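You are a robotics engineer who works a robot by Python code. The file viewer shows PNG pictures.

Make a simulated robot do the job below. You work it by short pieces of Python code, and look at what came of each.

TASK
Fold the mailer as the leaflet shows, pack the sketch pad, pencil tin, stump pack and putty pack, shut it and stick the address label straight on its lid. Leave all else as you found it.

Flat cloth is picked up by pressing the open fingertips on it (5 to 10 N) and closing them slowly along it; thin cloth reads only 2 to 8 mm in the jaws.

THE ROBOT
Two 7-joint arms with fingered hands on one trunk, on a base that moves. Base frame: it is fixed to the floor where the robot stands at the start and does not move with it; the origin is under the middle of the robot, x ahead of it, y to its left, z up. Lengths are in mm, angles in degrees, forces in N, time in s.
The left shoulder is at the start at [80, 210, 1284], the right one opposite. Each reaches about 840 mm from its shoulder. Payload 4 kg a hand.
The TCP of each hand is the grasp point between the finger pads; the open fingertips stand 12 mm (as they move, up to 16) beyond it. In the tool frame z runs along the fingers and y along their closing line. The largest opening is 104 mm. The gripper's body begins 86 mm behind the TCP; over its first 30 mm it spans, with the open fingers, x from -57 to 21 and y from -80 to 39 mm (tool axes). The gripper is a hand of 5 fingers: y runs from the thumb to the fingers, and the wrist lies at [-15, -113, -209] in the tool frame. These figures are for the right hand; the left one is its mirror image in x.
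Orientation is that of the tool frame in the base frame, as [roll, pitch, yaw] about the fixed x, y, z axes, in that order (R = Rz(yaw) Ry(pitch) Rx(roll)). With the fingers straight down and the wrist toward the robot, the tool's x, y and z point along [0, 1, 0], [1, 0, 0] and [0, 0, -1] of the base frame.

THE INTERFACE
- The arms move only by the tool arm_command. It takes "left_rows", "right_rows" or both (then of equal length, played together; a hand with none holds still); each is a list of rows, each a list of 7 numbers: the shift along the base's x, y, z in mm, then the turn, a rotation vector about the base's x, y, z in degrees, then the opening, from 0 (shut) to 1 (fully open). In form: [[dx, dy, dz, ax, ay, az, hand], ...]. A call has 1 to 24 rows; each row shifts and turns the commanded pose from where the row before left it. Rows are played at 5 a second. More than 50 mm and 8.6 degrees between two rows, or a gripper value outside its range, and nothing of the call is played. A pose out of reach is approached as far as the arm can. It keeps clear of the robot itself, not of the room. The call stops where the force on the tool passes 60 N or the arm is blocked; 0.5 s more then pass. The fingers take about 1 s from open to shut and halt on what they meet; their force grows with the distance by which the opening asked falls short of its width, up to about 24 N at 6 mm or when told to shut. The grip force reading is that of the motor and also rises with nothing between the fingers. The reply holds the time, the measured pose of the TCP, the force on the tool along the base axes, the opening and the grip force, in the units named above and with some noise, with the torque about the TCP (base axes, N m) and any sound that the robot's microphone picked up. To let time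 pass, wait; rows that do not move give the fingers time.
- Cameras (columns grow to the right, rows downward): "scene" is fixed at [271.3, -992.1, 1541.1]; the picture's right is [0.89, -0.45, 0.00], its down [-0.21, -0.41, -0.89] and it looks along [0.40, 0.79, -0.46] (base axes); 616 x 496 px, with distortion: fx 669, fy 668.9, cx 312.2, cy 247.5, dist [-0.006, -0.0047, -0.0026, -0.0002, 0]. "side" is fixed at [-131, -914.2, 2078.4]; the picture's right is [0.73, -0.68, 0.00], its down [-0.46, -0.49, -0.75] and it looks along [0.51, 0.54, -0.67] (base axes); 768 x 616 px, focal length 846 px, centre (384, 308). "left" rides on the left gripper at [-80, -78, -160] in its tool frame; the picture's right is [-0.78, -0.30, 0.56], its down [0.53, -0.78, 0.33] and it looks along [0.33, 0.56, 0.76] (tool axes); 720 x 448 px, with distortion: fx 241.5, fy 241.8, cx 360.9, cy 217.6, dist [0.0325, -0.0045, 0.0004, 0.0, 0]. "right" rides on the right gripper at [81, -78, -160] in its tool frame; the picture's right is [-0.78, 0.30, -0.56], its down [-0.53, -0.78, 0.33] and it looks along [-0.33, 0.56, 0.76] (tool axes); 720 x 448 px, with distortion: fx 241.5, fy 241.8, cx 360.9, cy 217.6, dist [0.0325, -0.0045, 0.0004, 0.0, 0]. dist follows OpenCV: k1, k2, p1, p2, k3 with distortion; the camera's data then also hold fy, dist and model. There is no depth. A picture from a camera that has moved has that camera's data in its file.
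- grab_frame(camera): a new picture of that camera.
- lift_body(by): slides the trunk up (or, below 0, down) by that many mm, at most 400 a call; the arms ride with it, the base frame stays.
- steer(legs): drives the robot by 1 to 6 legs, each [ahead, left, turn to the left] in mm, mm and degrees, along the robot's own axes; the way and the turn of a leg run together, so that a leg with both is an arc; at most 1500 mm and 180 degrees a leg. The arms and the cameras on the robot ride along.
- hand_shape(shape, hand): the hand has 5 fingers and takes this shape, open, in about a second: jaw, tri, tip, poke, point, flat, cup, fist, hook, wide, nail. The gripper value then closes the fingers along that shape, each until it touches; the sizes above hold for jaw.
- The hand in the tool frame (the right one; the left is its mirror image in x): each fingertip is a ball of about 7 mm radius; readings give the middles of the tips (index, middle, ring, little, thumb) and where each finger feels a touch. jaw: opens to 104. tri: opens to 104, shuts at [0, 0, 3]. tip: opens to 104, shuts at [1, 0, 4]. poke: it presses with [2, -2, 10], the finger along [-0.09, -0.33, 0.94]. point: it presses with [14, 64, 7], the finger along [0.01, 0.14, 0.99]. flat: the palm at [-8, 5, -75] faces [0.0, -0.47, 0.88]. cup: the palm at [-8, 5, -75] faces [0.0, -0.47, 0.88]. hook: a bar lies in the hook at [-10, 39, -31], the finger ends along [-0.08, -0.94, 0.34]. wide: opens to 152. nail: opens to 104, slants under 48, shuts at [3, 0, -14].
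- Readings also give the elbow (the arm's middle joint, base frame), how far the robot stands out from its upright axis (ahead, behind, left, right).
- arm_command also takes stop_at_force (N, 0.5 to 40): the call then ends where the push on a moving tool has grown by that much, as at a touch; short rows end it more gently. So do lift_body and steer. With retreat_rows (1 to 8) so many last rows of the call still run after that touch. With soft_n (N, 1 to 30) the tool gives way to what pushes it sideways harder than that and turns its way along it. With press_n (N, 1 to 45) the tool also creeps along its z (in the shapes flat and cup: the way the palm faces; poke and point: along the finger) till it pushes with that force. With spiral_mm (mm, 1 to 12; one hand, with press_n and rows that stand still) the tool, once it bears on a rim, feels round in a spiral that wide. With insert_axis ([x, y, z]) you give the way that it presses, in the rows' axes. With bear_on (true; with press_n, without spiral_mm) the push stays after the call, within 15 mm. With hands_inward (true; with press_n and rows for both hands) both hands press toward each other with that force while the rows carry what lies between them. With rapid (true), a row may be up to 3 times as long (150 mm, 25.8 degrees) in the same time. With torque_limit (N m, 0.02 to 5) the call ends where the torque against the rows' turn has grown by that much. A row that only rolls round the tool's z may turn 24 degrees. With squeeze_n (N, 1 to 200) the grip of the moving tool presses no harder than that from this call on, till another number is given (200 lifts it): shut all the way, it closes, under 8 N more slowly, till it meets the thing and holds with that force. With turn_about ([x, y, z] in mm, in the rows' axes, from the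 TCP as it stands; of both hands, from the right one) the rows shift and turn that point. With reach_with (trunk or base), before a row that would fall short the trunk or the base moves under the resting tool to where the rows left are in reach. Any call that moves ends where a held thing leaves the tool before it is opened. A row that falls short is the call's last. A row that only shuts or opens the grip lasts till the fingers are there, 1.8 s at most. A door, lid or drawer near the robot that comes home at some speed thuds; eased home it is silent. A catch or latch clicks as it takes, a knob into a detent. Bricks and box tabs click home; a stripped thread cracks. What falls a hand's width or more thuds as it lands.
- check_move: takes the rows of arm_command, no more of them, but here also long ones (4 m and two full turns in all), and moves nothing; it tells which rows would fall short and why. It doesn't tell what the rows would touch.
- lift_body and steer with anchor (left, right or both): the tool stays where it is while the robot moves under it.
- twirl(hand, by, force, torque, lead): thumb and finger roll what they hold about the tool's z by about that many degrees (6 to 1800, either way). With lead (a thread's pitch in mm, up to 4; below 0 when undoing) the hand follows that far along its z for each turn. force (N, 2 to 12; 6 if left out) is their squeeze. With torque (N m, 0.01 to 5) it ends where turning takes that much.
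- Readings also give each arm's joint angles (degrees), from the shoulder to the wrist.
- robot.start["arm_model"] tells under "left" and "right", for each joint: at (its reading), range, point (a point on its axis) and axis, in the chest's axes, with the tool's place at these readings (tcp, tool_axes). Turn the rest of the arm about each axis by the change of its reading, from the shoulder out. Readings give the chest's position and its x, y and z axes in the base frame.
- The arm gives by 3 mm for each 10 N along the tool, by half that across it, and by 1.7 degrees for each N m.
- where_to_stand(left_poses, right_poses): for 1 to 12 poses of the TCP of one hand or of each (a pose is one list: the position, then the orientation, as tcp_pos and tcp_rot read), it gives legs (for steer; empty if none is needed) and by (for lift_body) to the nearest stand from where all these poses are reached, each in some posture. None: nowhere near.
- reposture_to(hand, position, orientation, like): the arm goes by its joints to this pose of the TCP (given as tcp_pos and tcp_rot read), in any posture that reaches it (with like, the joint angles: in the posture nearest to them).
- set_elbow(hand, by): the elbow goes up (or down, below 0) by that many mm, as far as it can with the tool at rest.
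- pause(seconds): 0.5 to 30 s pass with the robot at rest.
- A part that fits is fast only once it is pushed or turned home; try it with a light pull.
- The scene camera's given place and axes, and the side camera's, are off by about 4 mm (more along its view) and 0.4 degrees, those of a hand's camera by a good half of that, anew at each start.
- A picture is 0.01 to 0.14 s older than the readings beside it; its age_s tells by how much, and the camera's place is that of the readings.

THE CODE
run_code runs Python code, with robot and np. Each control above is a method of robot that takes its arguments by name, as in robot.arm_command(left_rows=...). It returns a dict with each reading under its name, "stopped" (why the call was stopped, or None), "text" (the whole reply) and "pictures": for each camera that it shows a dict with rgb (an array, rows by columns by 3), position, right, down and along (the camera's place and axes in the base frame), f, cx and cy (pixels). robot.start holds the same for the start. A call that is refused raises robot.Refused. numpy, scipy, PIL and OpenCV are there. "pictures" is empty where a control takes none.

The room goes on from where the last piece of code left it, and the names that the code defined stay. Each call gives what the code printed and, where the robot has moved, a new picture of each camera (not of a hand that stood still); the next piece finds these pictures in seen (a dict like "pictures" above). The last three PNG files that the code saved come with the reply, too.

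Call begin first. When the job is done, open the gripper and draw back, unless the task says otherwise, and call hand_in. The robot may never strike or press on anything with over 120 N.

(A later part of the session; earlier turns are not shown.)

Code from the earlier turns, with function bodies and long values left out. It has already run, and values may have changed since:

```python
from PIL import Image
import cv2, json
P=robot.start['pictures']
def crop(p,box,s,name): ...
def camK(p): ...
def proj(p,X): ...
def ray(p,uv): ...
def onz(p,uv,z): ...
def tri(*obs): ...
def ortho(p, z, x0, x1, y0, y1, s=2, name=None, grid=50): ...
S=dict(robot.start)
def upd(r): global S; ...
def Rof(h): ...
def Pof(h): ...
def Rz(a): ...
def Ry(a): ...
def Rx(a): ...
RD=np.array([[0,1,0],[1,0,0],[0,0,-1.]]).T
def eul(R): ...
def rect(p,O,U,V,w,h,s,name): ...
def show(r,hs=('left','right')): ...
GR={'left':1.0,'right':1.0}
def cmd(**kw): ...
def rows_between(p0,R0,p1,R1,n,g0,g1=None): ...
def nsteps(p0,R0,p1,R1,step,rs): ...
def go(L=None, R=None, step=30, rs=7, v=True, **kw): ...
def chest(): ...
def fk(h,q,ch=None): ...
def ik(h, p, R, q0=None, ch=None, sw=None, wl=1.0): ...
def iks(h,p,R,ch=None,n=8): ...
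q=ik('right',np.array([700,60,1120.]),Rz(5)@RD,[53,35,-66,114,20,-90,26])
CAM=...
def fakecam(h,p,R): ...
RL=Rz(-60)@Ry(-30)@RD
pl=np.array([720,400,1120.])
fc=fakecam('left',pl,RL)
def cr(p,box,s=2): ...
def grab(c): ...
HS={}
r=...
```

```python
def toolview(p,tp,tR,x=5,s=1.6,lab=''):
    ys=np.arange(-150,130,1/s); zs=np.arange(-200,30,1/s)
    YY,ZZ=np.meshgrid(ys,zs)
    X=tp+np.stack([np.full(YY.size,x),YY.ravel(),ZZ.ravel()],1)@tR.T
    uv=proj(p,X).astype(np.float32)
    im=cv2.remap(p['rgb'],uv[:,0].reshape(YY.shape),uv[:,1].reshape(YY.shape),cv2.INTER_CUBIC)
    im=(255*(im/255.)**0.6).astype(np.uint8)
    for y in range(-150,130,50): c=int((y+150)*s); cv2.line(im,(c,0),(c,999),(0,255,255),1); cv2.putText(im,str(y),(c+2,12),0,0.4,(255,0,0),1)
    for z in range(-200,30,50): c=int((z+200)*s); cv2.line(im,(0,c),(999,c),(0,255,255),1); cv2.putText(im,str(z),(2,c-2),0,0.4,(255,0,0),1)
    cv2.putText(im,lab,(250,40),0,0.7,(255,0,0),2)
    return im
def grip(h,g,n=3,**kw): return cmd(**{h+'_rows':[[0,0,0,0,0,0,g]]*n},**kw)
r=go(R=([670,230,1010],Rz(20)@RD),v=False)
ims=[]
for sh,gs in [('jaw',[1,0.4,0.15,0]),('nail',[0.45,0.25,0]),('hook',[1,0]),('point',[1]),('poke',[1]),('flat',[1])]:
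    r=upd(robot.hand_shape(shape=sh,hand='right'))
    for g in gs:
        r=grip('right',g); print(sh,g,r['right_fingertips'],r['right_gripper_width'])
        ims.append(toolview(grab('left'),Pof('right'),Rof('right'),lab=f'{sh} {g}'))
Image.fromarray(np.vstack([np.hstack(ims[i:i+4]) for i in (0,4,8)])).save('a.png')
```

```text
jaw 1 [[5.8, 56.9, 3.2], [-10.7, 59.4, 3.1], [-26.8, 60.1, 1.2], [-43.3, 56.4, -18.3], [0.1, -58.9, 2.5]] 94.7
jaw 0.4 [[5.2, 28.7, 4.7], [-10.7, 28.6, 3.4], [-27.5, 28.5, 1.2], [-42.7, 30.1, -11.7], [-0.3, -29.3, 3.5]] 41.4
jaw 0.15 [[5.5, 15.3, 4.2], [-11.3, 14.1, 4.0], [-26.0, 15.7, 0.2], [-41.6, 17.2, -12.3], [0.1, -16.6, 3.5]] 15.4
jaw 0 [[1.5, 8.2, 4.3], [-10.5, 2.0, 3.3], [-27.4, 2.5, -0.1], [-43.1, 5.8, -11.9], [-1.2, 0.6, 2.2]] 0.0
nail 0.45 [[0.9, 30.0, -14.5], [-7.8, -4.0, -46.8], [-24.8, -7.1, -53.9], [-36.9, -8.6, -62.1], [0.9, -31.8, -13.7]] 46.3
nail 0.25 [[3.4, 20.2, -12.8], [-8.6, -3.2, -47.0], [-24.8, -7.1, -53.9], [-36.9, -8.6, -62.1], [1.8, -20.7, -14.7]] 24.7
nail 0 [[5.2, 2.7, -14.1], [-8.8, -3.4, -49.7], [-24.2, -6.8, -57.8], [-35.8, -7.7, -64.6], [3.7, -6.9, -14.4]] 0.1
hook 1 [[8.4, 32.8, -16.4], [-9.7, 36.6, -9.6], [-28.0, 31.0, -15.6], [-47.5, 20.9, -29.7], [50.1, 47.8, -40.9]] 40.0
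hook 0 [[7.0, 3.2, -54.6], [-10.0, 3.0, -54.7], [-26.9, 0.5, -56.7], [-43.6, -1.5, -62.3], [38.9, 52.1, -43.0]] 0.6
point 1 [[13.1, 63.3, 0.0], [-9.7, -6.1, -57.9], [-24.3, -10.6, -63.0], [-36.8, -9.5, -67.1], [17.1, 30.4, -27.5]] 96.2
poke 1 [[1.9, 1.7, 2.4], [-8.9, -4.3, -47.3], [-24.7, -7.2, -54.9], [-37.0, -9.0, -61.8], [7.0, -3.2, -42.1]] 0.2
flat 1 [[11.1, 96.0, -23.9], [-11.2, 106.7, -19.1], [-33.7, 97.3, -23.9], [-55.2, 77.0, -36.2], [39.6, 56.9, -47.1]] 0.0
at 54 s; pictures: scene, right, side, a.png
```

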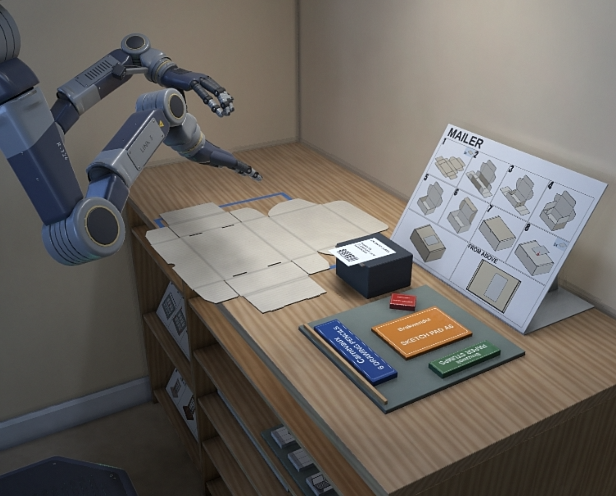

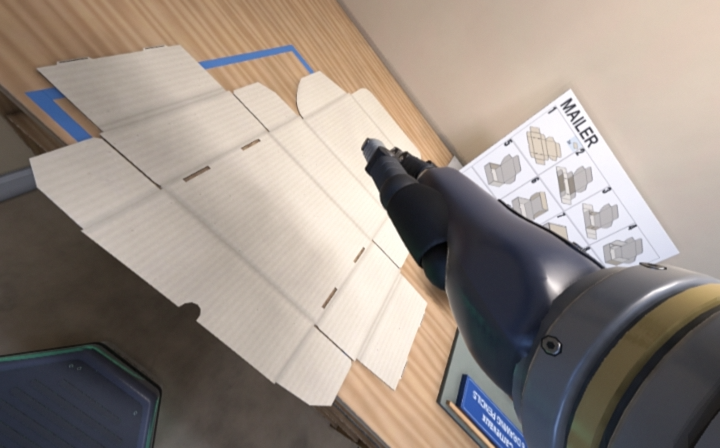

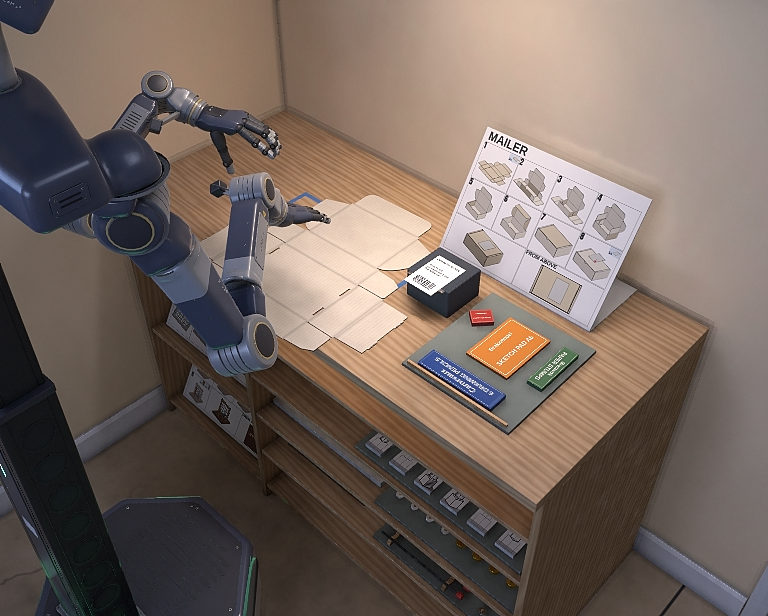

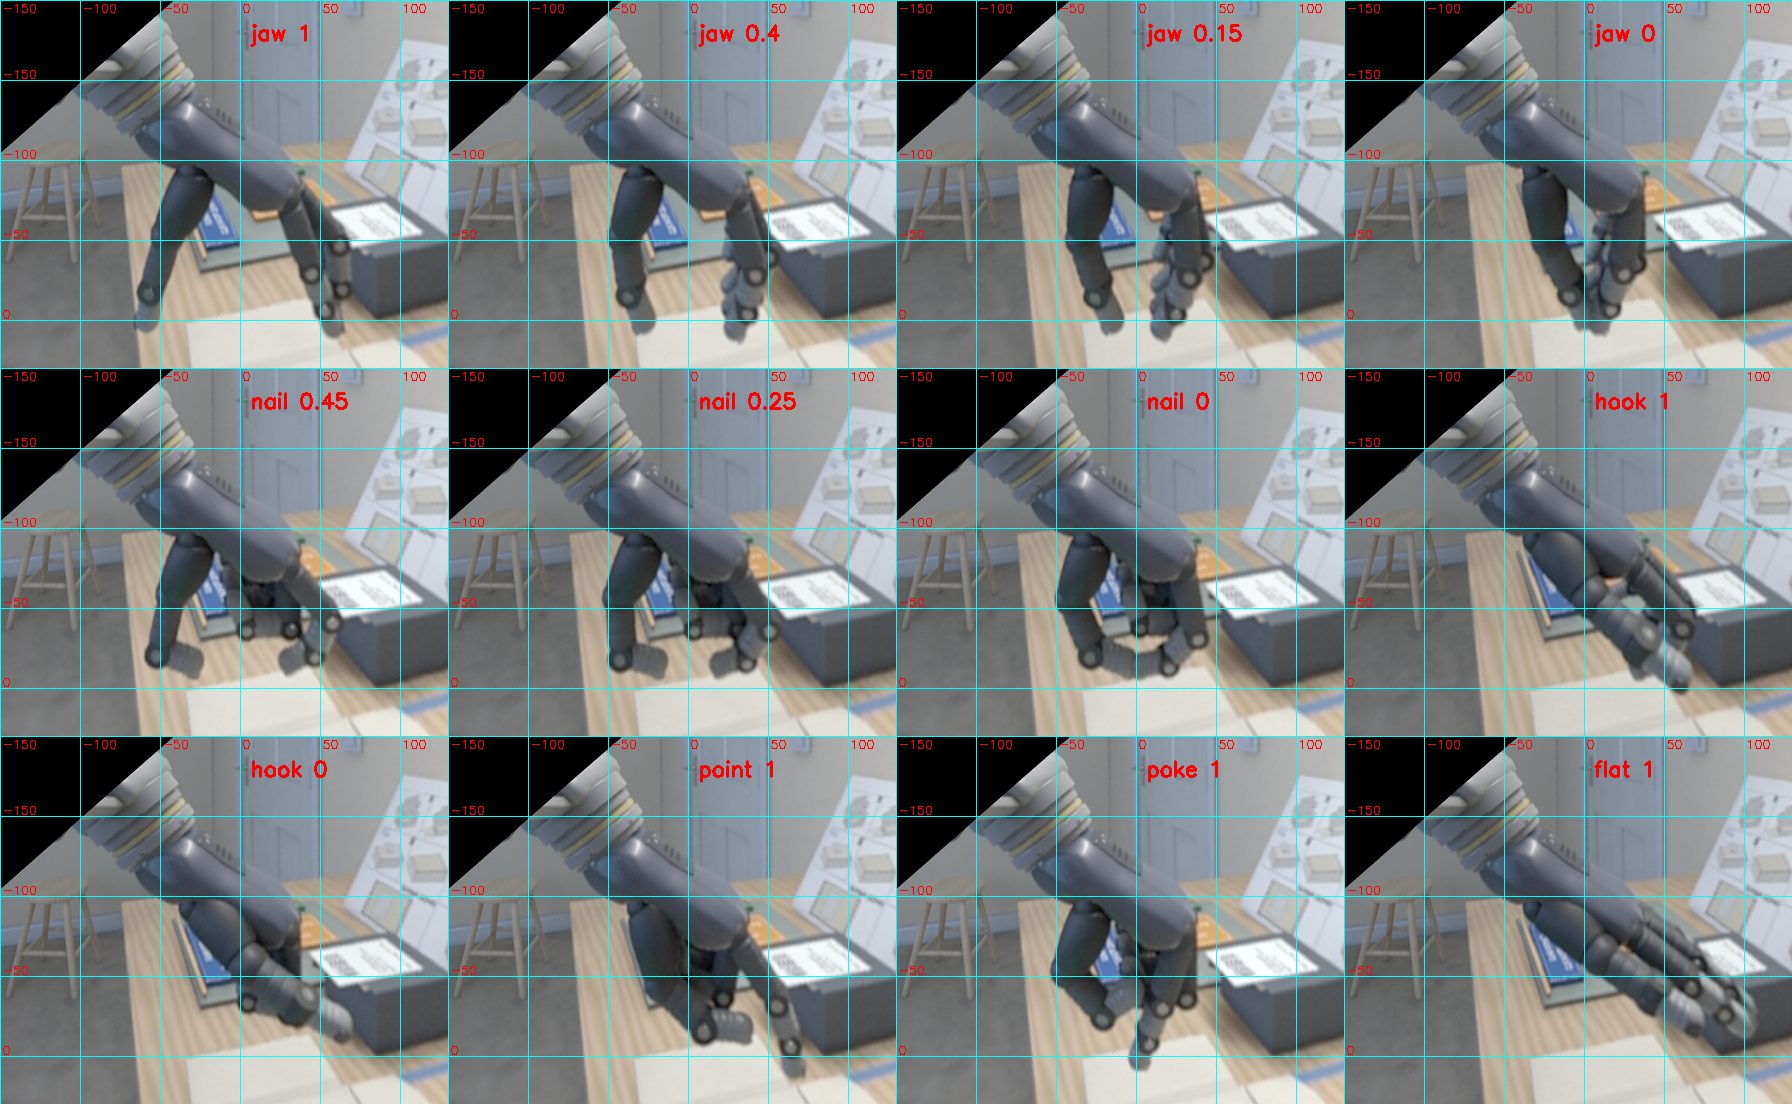

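```python
BX={'c':np.array([731.,297.,850.]),'yaw':4.9}
def B(u,v,w=0): return BX['c']+Rz(BX['yaw'])@np.array([u,v,w],float)
def Binv(p): return (Rz(-BX['yaw'])@(np.array(p,float)-BX['c'])).round(1)
def RB(yaw=0,pitch=0,roll=0):  # pitch>0: fingers tilt toward tool +y
    return Rz(BX['yaw']+yaw)@Ry(-pitch)@Rx(roll)@RD
def orthoB(p,w,u0,u1,v0,v1,s=2,name=None,grid=50):
    q=dict(p); A=Rz(-BX['yaw'])
    q['position']=A@(np.array(p['position'])-BX['c'])
    for k in ('right','down','along'): q[k]=A@np.array(p[k])
    return ortho(q,w,u0,u1,v0,v1,s,name,grid)
def tipw(h,i): return Pof(h)+Rof(h)@np.array(S[h+'_fingertips'][i])
def shape(h,s):
    r=upd(robot.hand_shape(shape=s,hand=h)); GR[h]=1.0; return r
def touch(h,d,dist,f=2,step=2,v=True):
    d=np.array(d,float); d/=np.linalg.norm(d); n=int(np.ceil(dist/step)); 
    while n>0:
        m=min(n,24); r=cmd(**{h+'_rows':[[*(d*step).tolist(),0,0,0,GR[h]]]*m},stop_at_force=f); n-=m
        if r['stopped']: break
    if v: show(r,(h,))
    return r
def still(h,n=3): return cmd(**{h+'_rows':[[0,0,0,0,0,0,GR[h]]]*n})
shape('right','jaw')
go(R=([600,60,1060],Rz(5)@RD),v=False)
shape('left','poke')
go(L=(B(135,225,60),RB(-30)),v=False)
go(L=(B(135,225,25),RB(-30)),v=False)
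r=touch('left',(0,0,-1),30,2,1.5); r=still('left'); print(r['text'])
print('table tip',tipw('left',0))
go(L=(B(135,225,40),RB(-30)),v=False)
go(L=(B(30,70,40),RB(-60)),v=False)
go(L=(B(30,70,22),RB(-60)),v=False)
r=touch('left',(0,0,-1),30,2,1.5); r=still('left'); show(r,('left',)); print(S['left_fingertips'])
print('blank tip',tipw('left',0))
```

```text
L p=[847.6, 533.4, 862.6] rot=[179.8, 0.0, 65.0] F=[-0.7, -0.3, 0.2] w=0.0 g=0.1
t=65.8 stopped=stopped in row 12 (left hand): the force on the tool changed by as much as was asked; the commanded pose now lies on the row's line, as far along as the tool got left joints allow a turn about the tool's z of: [0.0, -70.0] | stopped in row 12 (left hand): the force on the tool changed by as much as was asked; the commanded pose now lies on the row's line, as far along as the tool got
clock: 66.5
left_tcp_pos: [847.6, 533.4, 862.7]
left_tcp_rot: [179.8, 0.0, 65.0]
left_force: [-0.1, -0.6, 1.2]
left_mean force: [-0.27, -0.02, -0.1]
left_torque: [0.0, -0.01, 0.01]
left_gripper_width: 0.0
left_gripper_force: 0.2
left_shape: poke
left_fingertips: [[-2.1, 1.0, 3.0], [9.4, -4.4, -47.4], [25.2, -7.1, -54.9], [37.3, -9.2, -60.6], [-6.0, -2.5, -41.3]]
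left_joint angles: [9.5, 55.5, 5.0, 6.1, 34.0, -37.6, -65.2]
left_elbow: [483.5, 528.0, 1200.2]
right_tcp_pos: [598.8, 59.9, 1058.0]
right_tcp_rot: [-179.9, 0.0, 95.0]
right_force: [-0.2, 1.1, 0.0]
right_mean force: [-0.38, 0.21, -0.2]
right_torque: [0.05, 0.0, 0.03]
right_gripper_width: 104.0
right_gripper_force: 0.0
right_shape: jaw
right_fingertips: [[5.9, 59.6, 3.4], [-10.0, 59.0, 4.1], [-28.6, 60.5, -0.2], [-43.5, 54.8, -18.0], [0.3, -60.7, 1.7]]
right_joint angles: [80.3, -7.4, -67.1, 126.6, 3.2, -88.0, -15.8]
right_elbow: [252.9, 95.6, 1085.4]
left joints allow a turn about the tool's z of: [0.0, -70.0]
trunk travel left (down, up): [-758.0, 82.0]
robot x, y, heading: [188.8, 260.9, 4.0]
stands out: [729.0, 270.0, 355.0, 288.0]
chest position: [192.4, 260.3, 1382.4]
chest axes: [[0.9977, 0.0674, -0.0025], [-0.0674, 0.9977, -0.0002], [0.0025, 0.0004, 1.0]]
table tip [847.62829473 531.06971232 859.70350893]
L p=[754.2, 368.2, 863.4] rot=[179.9, 0.2, 34.7] F=[-0.2, 0.7, -0.2] w=0.0 g=0.1
t=72.5 stopped=stopped in row 7 (left hand): the force on the tool changed by as much as was asked; the commanded pose now lies on the row's line, as far along as the tool got left_touch: [[-4.8, 3.6, 11.1], -, -, -, -] | left joints allow a turn about the tool's z of: [30.0, -130.0] | stopped in row 7 (left hand): the force on the tool changed by as much as was asked; the commanded pose now lies on the row's line, as far along as the tool got
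L p=[754.2, 367.9, 863.2] rot=[179.9, 0.1, 34.7] F=[1.0, 0.0, 1.7] w=0.0 g=0.1
t=73.1 stopped=None left_mean force: [0.14, 0.28, 1.35] | left_touch: [[-5.0, 4.7, 11.1], -, -, -, -] | right_mean force: [0.23, 0.46, 0.1] | left joints allow a turn about the tool's z of: [30.0, -130.0]
[[-2.1, 1.0, 3.0], [9.4, -4.4, -47.4], [25.2, -7.1, -54.9], [37.3, -9.2, -60.6], [-6.0, -2.5, -41.3]]
blank tip [753.04145732 365.8750883  860.20541965]
at 73 s; pictures: scene, right, left, side
```

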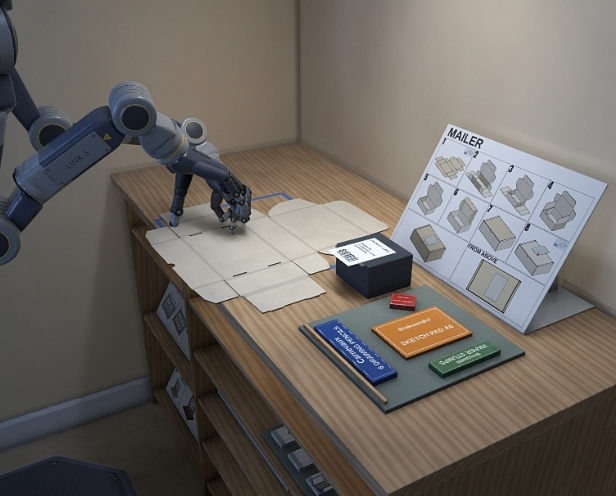

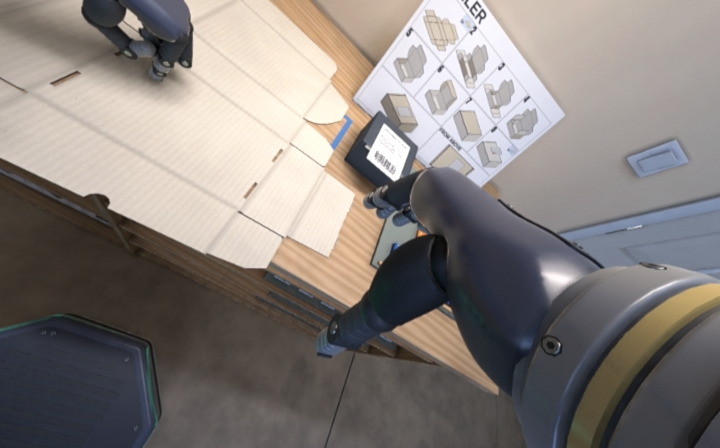

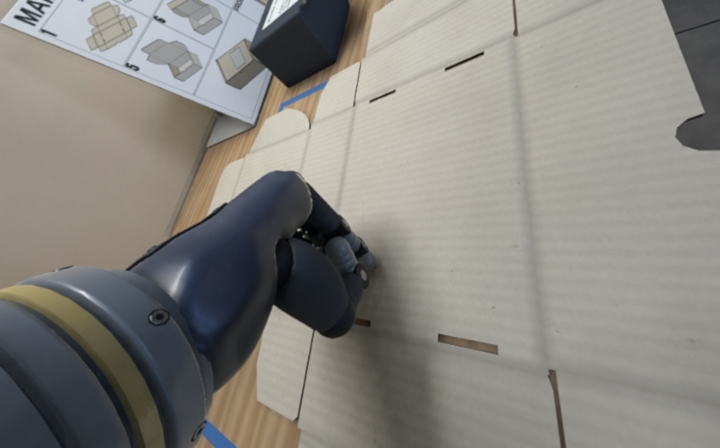

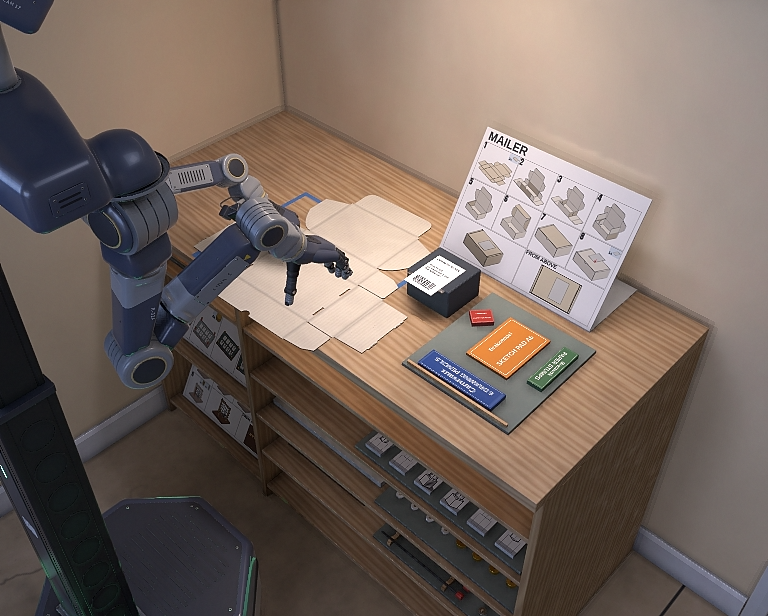

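```python
def enh(im): 
    im=im.astype(float); g=cv2.GaussianBlur(im,(0,0),25); return np.clip(160+(im-g)*2.5,0,255).astype(np.uint8)
a=orthoB(HS['jaw'][2],2,-170,400,-300,120,2.2,None,50)
Image.fromarray(enh(a)).save('a.png')
a=orthoB(seen['left'],2,-170,100,-20,240,4,None,20)
Image.fromarray(enh(a)).save('b.png')
```

```text
at 73 s; pictures: a.png, b.png
```

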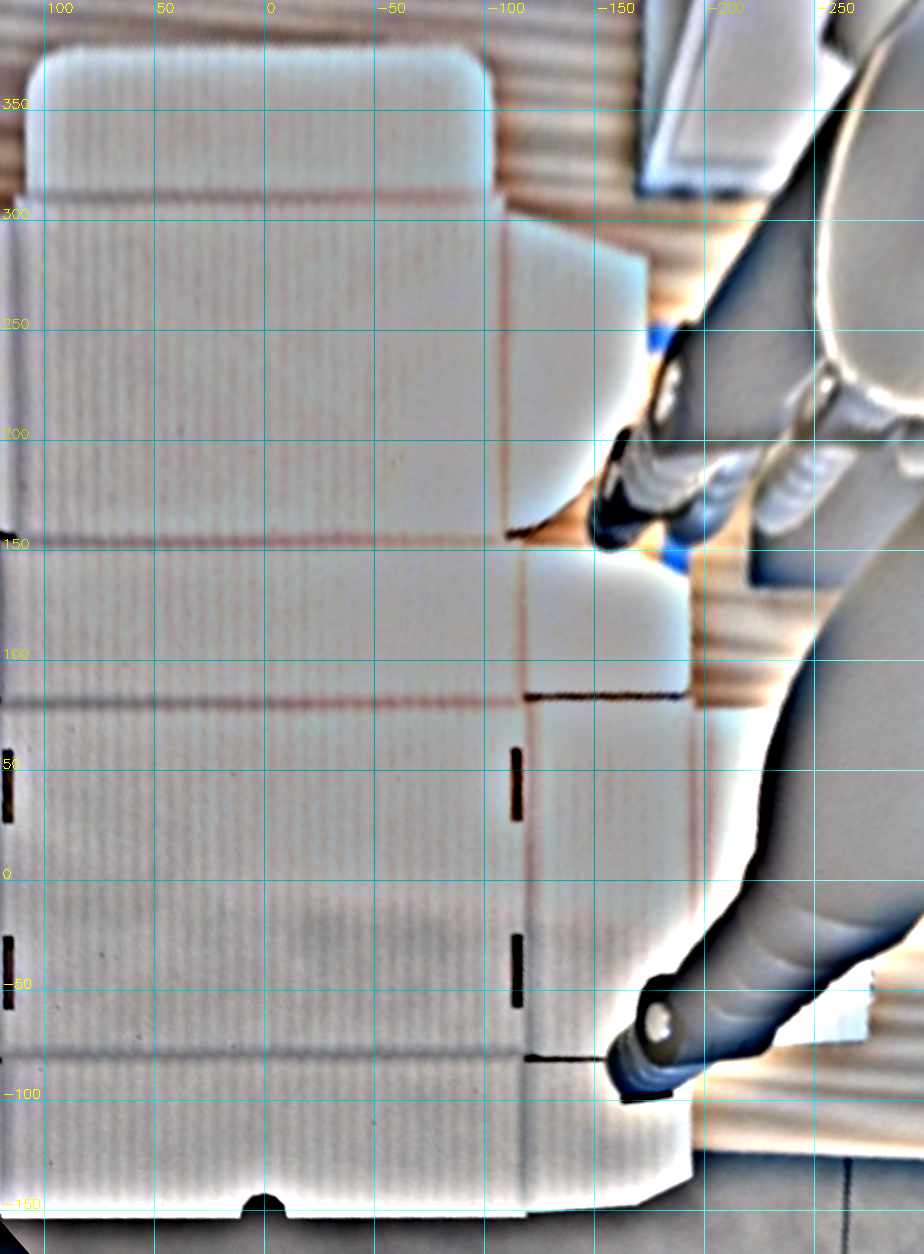

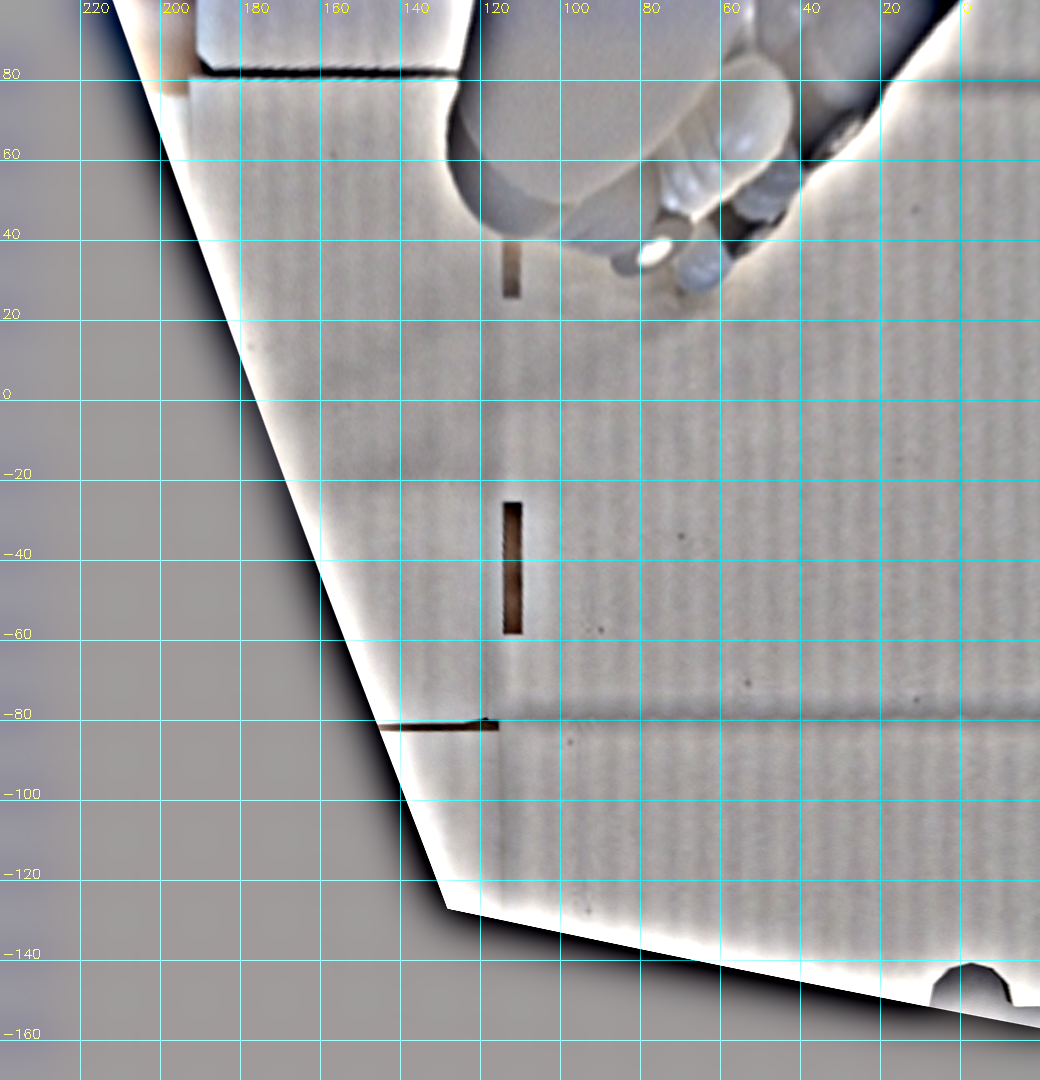

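```python
def path(h,poses,g=None,v=True,other=None,maxstep=30,maxrot=7,**kw):
    # poses: list of (tcp,R[,grip]); subdivides
    p0,R0=Pof(h),Rof(h); rows=[]; gg=GR[h] if g is None else g
    for t in poses:
        p1,R1=np.array(t[0],float),t[1]
        if len(t)>2: gg=t[2]
        rows+=rows_between(p0,R0,p1,R1,nsteps(p0,R0,p1,R1,maxstep,maxrot),gg); p0,R0=p1,R1
    for i in range(0,len(rows),24):
        r=cmd(**{h+'_rows':rows[i:i+24]},**kw)
        if r['stopped']: break
    if v: show(r,(h,))
    return r
def at(pt,R,off): return (np.array(pt,float)-R@np.array(off,float),R)
def hold(h,f=5,n=6,v=True):
    r=cmd(**{h+'_rows':[[0,0,0,0,0,0,GR[h]]]*n},press_n=f,bear_on=True)
    if v: show(r,(h,))
    return r
go(L=(B(30,80,110),RB(-60)),v=False)
upd(robot.lift_body(by=-70))
go(L=(B(30,80,18),RB(-60)),v=False)
touch('left',(0,0,-1),12,2,1.5,v=False); hold('left',5)
TH4=np.array([0,-29.3,3.5])
def fw(th,v=-60,rho=57,p=None):
    t=np.radians(th); d=np.array([-np.cos(t),np.sin(t)]); n=np.array([-np.sin(t),-np.cos(t)])
    c=np.array([-79.5,1])+rho*d+9*n
    return at(B(c[0],v,c[1]),RB(0,50-th*0.5 if p is None else p),TH4)
for th in (0,45,90,120): print(ik('right',*fw(th),q0=[30,0,-30,110,0,-30,0]))
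p,R=fw(0)
go(R=(p+[-70,-40,110],RB(0,40),0.4))
go(R=(p+[-45,0,-12],R,0.4)); print(S['right_joint angles'],S['right_elbow'])
```

```text
L p=[754.4, 377.9, 862.8] rot=[179.9, 0.1, 35.2] F=[-0.5, -2.1, 4.1] w=0.0 g=0.1
t=79.1 stopped=None left_mean force: [-0.57, -1.61, 4.1] | left_still pressing with: 5 | left_touch: [[-4.7, 3.5, 10.5], -, -, -, -] | right_mean force: [-0.1, 0.31, 0.24] | left joints allow a turn about the tool's z of: [50.0, -150.0]
(array([-77.2, -18. ,  16.1,  80.1,  82.8,  60.5, -60.4]), 0.0, 29.8, array([ 258.,  -55., 1033.]))
(array([-77.5, -16.3,  29.1, 101.5, -51.3, -51.3,  71.8]), 0.0, 29.5, array([ 256.,  -45., 1030.]))
(array([ 38.5,  34. , -90.9,  98. ,  -1.2, -72.8,  59.3]), 0.0, 42.2, array([ 408.,  -58., 1064.]))
(array([ 26. ,  51.2, -85.7,  82.4,  28.4, -73.4,  57.9]), 0.0, 41.6, array([ 489.,  -53., 1124.]))
R p=[546.2, 186.3, 976.1] rot=[140.4, 0.2, 94.9] F=[0.5, -1.0, -0.2] w=38.5 g=0.1
t=83.5 stopped=None left_still pressing with: 5 | left_touch: [[-5.6, 2.1, 10.5], -, -, -, -] | right joints allow a turn about the tool's z of: [110.0, -80.0]
R p=[571.4, 227.9, 856.5] rot=[129.4, -0.1, 95.2] F=[-0.1, -0.4, -0.9] w=39.9 g=0.1
t=85.0 stopped=None left_still pressing with: 5 | left_touch: [[-7.0, -9.1, 6.1], -, -, -, -] | right joints allow a turn about the tool's z of: [90.0, -150.0]
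[-30.9, -21.5, -16.9, 79.1, -119.1, -54.8, 127.5] [182.2, -22.8, 1040.4]
at 85 s; pictures: scene, right, left, side
```

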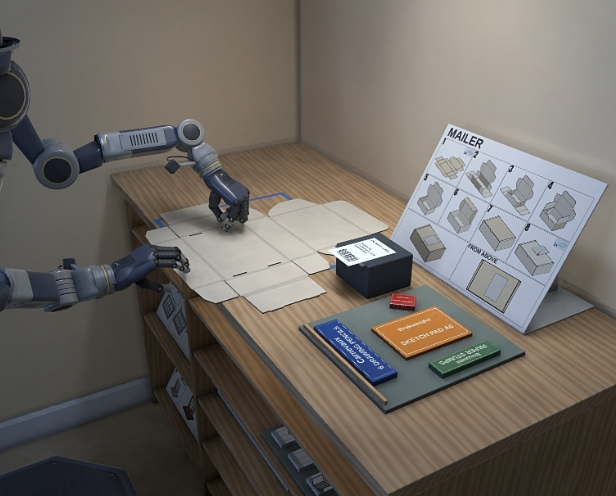

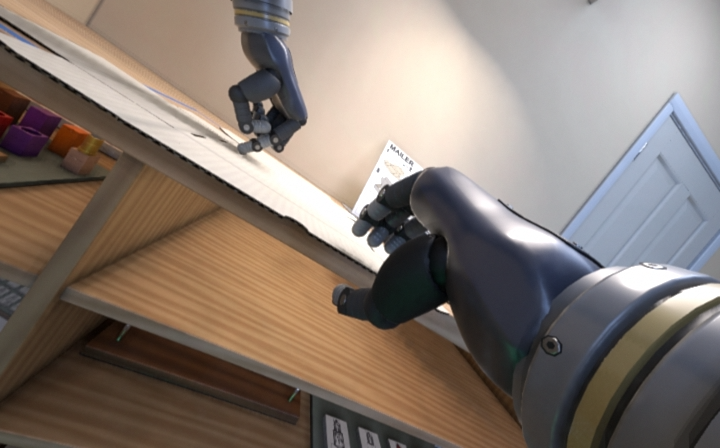

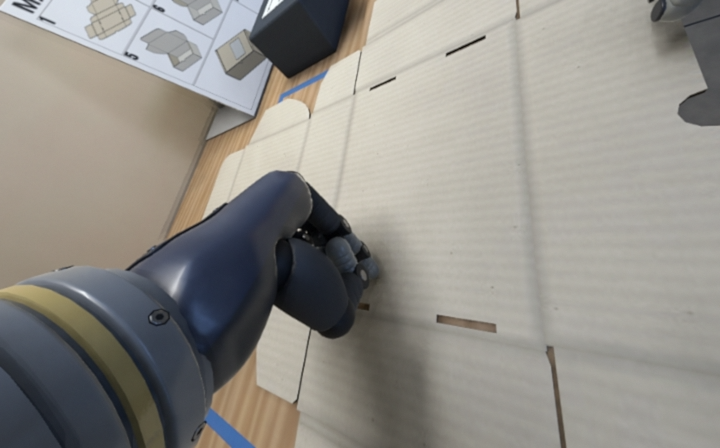

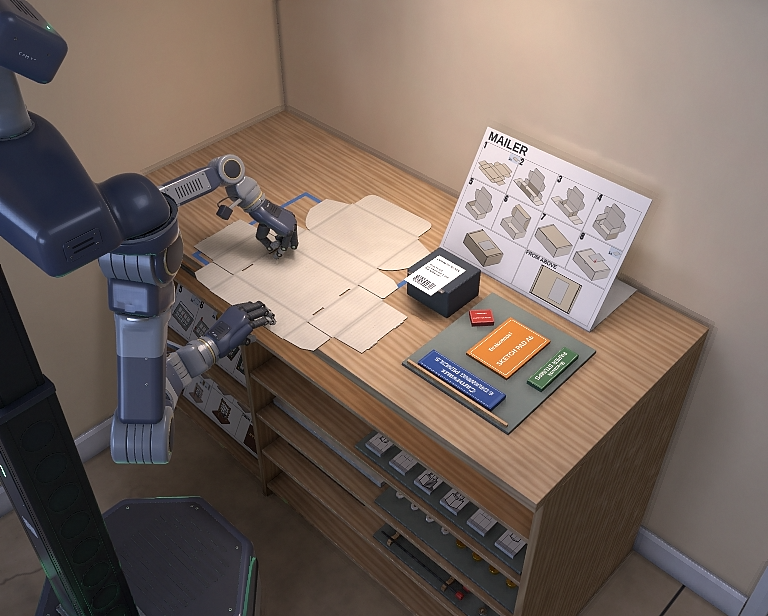

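```python
r=upd(robot.pause(seconds=0.5)); print(r['text'])
a=orthoB(grab('left'),2,-170,100,-200,200,2,None,20)
Image.fromarray(enh(a)).save('b.png')
```

```text
clock: 85.5
left_tcp_pos: [754.0, 379.6, 861.3]
left_tcp_rot: [-179.8, 0.1, 35.2]
left_force: [-1.1, -0.8, 5.3]
left_mean force: [0.07, -0.62, 5.32]
left_still pressing with: 5
left_torque: [0.02, 0.06, 0.01]
left_gripper_width: 0.0
left_gripper_force: 0.0
left_shape: poke
left_fingertips: [[-3.6, -10.1, -1.8], [9.4, -4.4, -47.4], [25.2, -7.1, -54.9], [37.3, -9.2, -60.6], [-6.0, -2.5, -41.3]]
left_touch: [[-6.7, -9.0, 7.2], -, -, -, -]
left_joint angles: [-1.0, 32.8, -3.6, 57.2, 33.4, -69.8, -60.5]
left_elbow: [401.1, 484.4, 1048.9]
right_tcp_pos: [571.6, 227.4, 856.5]
right_tcp_rot: [129.5, 0.0, 95.1]
right_force: [-0.1, -0.1, -0.7]
right_mean force: [-0.11, 0.15, 0.33]
right_torque: [0.0, 0.03, 0.01]
right_gripper_width: 39.9
right_gripper_force: 0.1
right_shape: jaw
right_fingertips: [[5.5, 27.5, 4.4], [-11.0, 28.3, 3.6], [-27.2, 28.2, -0.3], [-43.5, 29.8, -12.5], [0.6, -27.6, 2.9]]
right_joint angles: [-30.8, -21.5, -16.9, 79.3, -118.9, -54.5, 127.3]
right_elbow: [180.2, -21.3, 1040.0]
trunk travel left (down, up): [-688.0, 152.0]
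robot x, y, heading: [188.8, 260.9, 4.0]
stands out: [637.0, 270.0, 275.0, 354.0]
chest position: [189.4, 257.8, 1312.2]
chest axes: [[0.9977, 0.0675, -0.0011], [-0.0675, 0.9977, 0.0003], [0.0011, -0.0002, 1.0]]
at 86 s; pictures: scene, side, b.png
```

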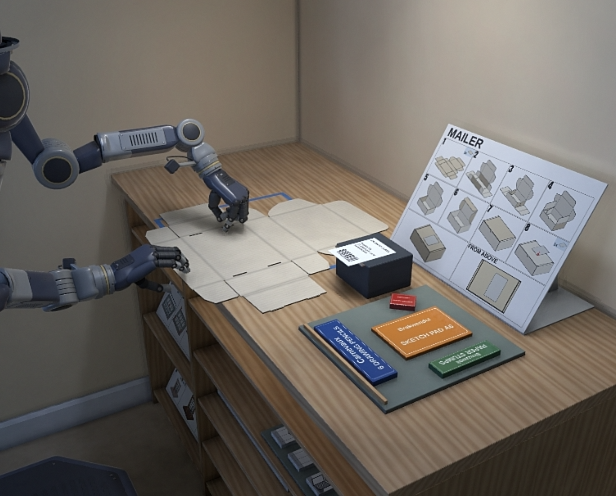

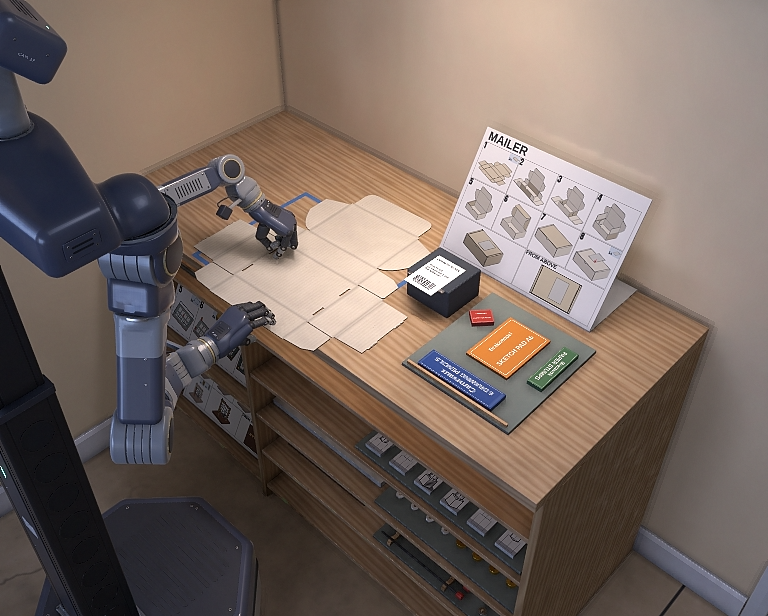

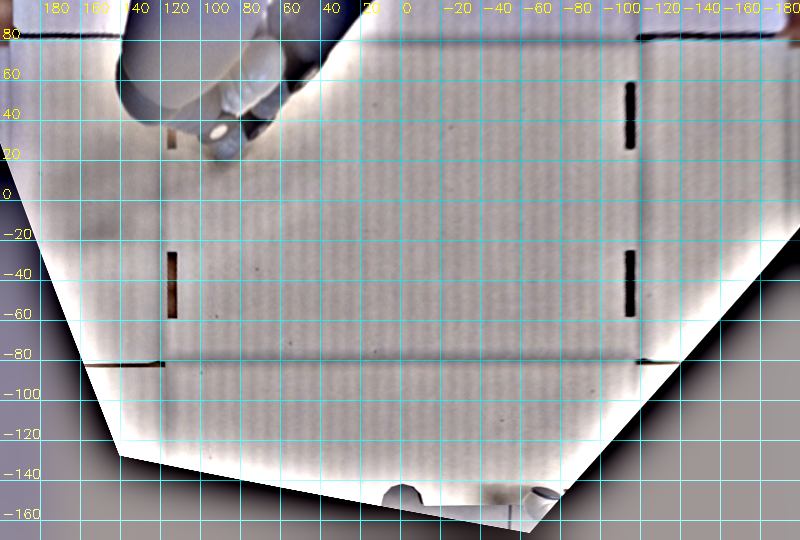

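```python
def mean(h,t=0.6):
    r=upd(robot.pause(seconds=t)); return r[h+'_mean force']
p,R=fw(0)
go(R=(p+[0,0,-6],R,0.4),step=12)
print(mean('right',1))
for a,b in [(0,20),(20,45),(45,70),(70,90)]:
    r=path('right',[fw(t) for t in np.linspace(a,b,5)],v=False)
    print(b,mean('right',1),S.get('right_touch'),S['left_mean force'],r['stopped'],S['right_joint angles'])
```

```text
R p=[616.6, 226.9, 859.2] rot=[130.0, -0.3, 94.5] F=[-0.1, -0.4, 0.1] w=40.0 g=0.1
t=86.8 stopped=None left_still pressing with: 5 | left_touch: [[-7.2, -7.4, 7.4], -, -, -, -] | right_touch: [-, -, -, -, [0.3, -28.1, -19.1]] | right joints allow a turn about the tool's z of: [90.0, -140.0]
[-0.07, -0.14, -0.25]
20 [-1.33, -1.19, -2.18] [None, None, None, None, [0.1, -29.0, -15.7]] [-0.19, 0.47, 6.59] None [-19.1, -19.6, -16.9, 92.4, -96.6, -34.6, 99.8]
45 [-3.89, -3.62, -1.82] [None, None, None, None, [1.2, -28.5, -15.9]] [2.85, 2.18, 7.12] None [-14.5, -15.0, -17.9, 101.2, -55.1, -36.9, 58.6]
70 [-4.0, -4.1, -1.48] [None, None, None, None, [1.6, -28.4, -16.1]] [3.07, 1.6, 6.26] None [-14.0, -3.1, -16.4, 102.9, -29.0, -55.2, 35.4]
90 [-4.23, 0.85, -0.9] [None, None, None, None, [1.3, -29.0, -14.8]] [1.01, -0.02, 4.52] None [-12.7, 8.2, -15.1, 98.1, -16.7, -68.6, 28.3]
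at 98 s; pictures: scene, right, left, side
```

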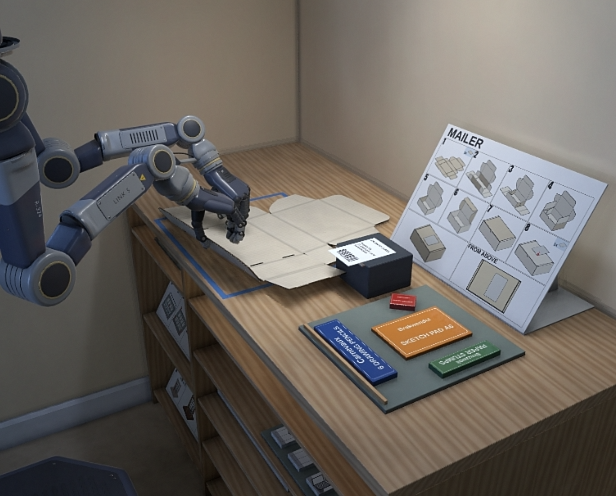

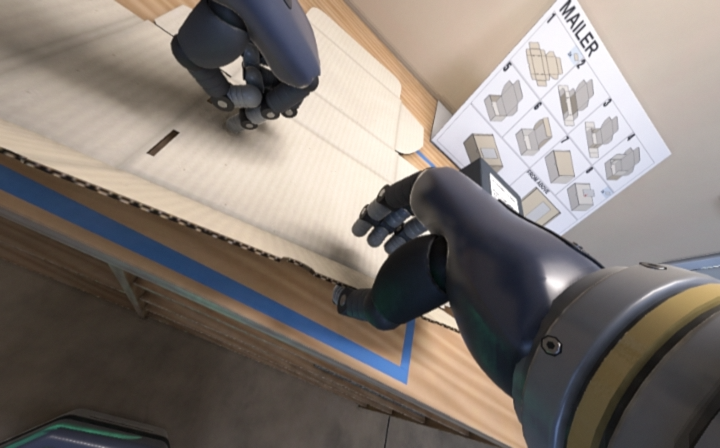

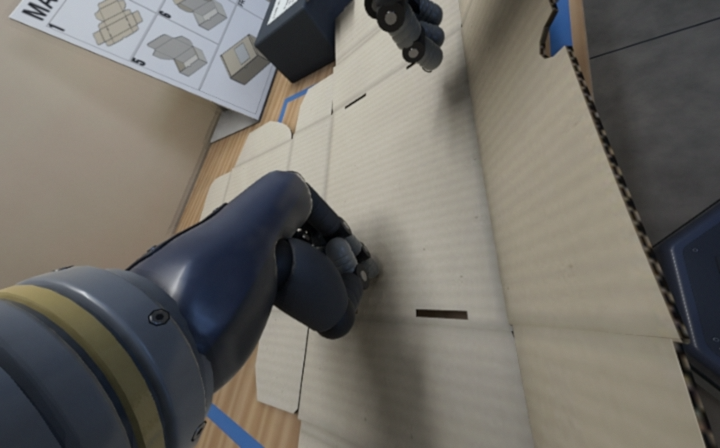

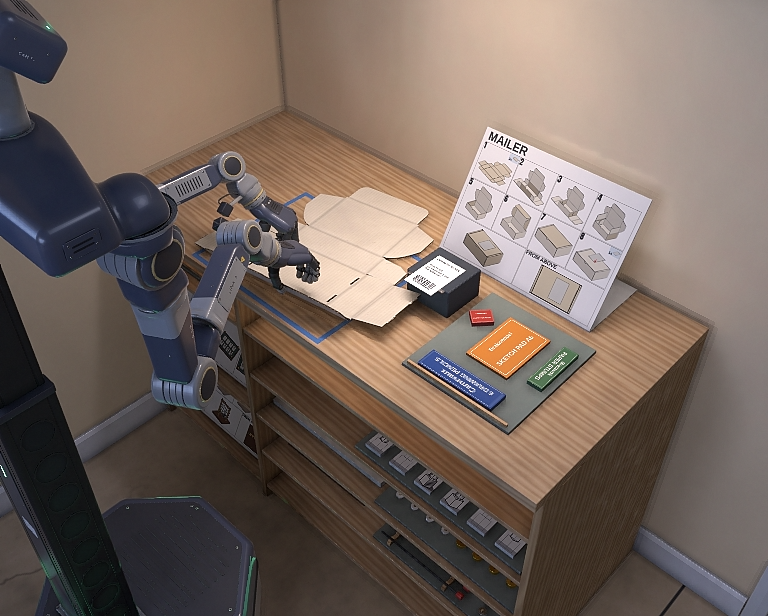

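```python
crop(seen['scene'],(130,150,430,330),4,'a.png')
r=path('right',[fw(t) for t in np.linspace(90,20,12)],v=False)
go(R=(Pof('right')+[-50,0,10],None,0.4))
go(R=([560,130,1010],RB(0,10),0.4))
print(mean('left'))
crop(grab('scene'),(130,150,430,330),4,'b.png')
ortho(grab('side'),852,540,1160,-50,620,1.6,'c.png');
```

```text
R p=[570.8, 228.7, 892.0] rot=[139.9, -0.2, 94.7] F=[0.4, -1.1, -0.5] w=42.1 g=0.1
t=101.7 stopped=None left_still pressing with: 5 | left_touch: [[-5.6, 3.3, 9.7], -, -, -, -] | right joints allow a turn about the tool's z of: [110.0, -140.0]
R p=[561.8, 131.5, 1011.5] rot=[169.9, -0.1, 95.1] F=[0.3, 0.4, 0.4] w=42.1 g=0.1
t=104.2 stopped=None left_still pressing with: 5 | left_touch: [[-4.9, 4.5, 11.6], -, -, -, -] | right joints allow a turn about the tool's z of: [60.0, -80.0]
[-2.49, 1.9, 7.1]
at 105 s; pictures: scene, right, left, side, a.png, b.png, c.png
```

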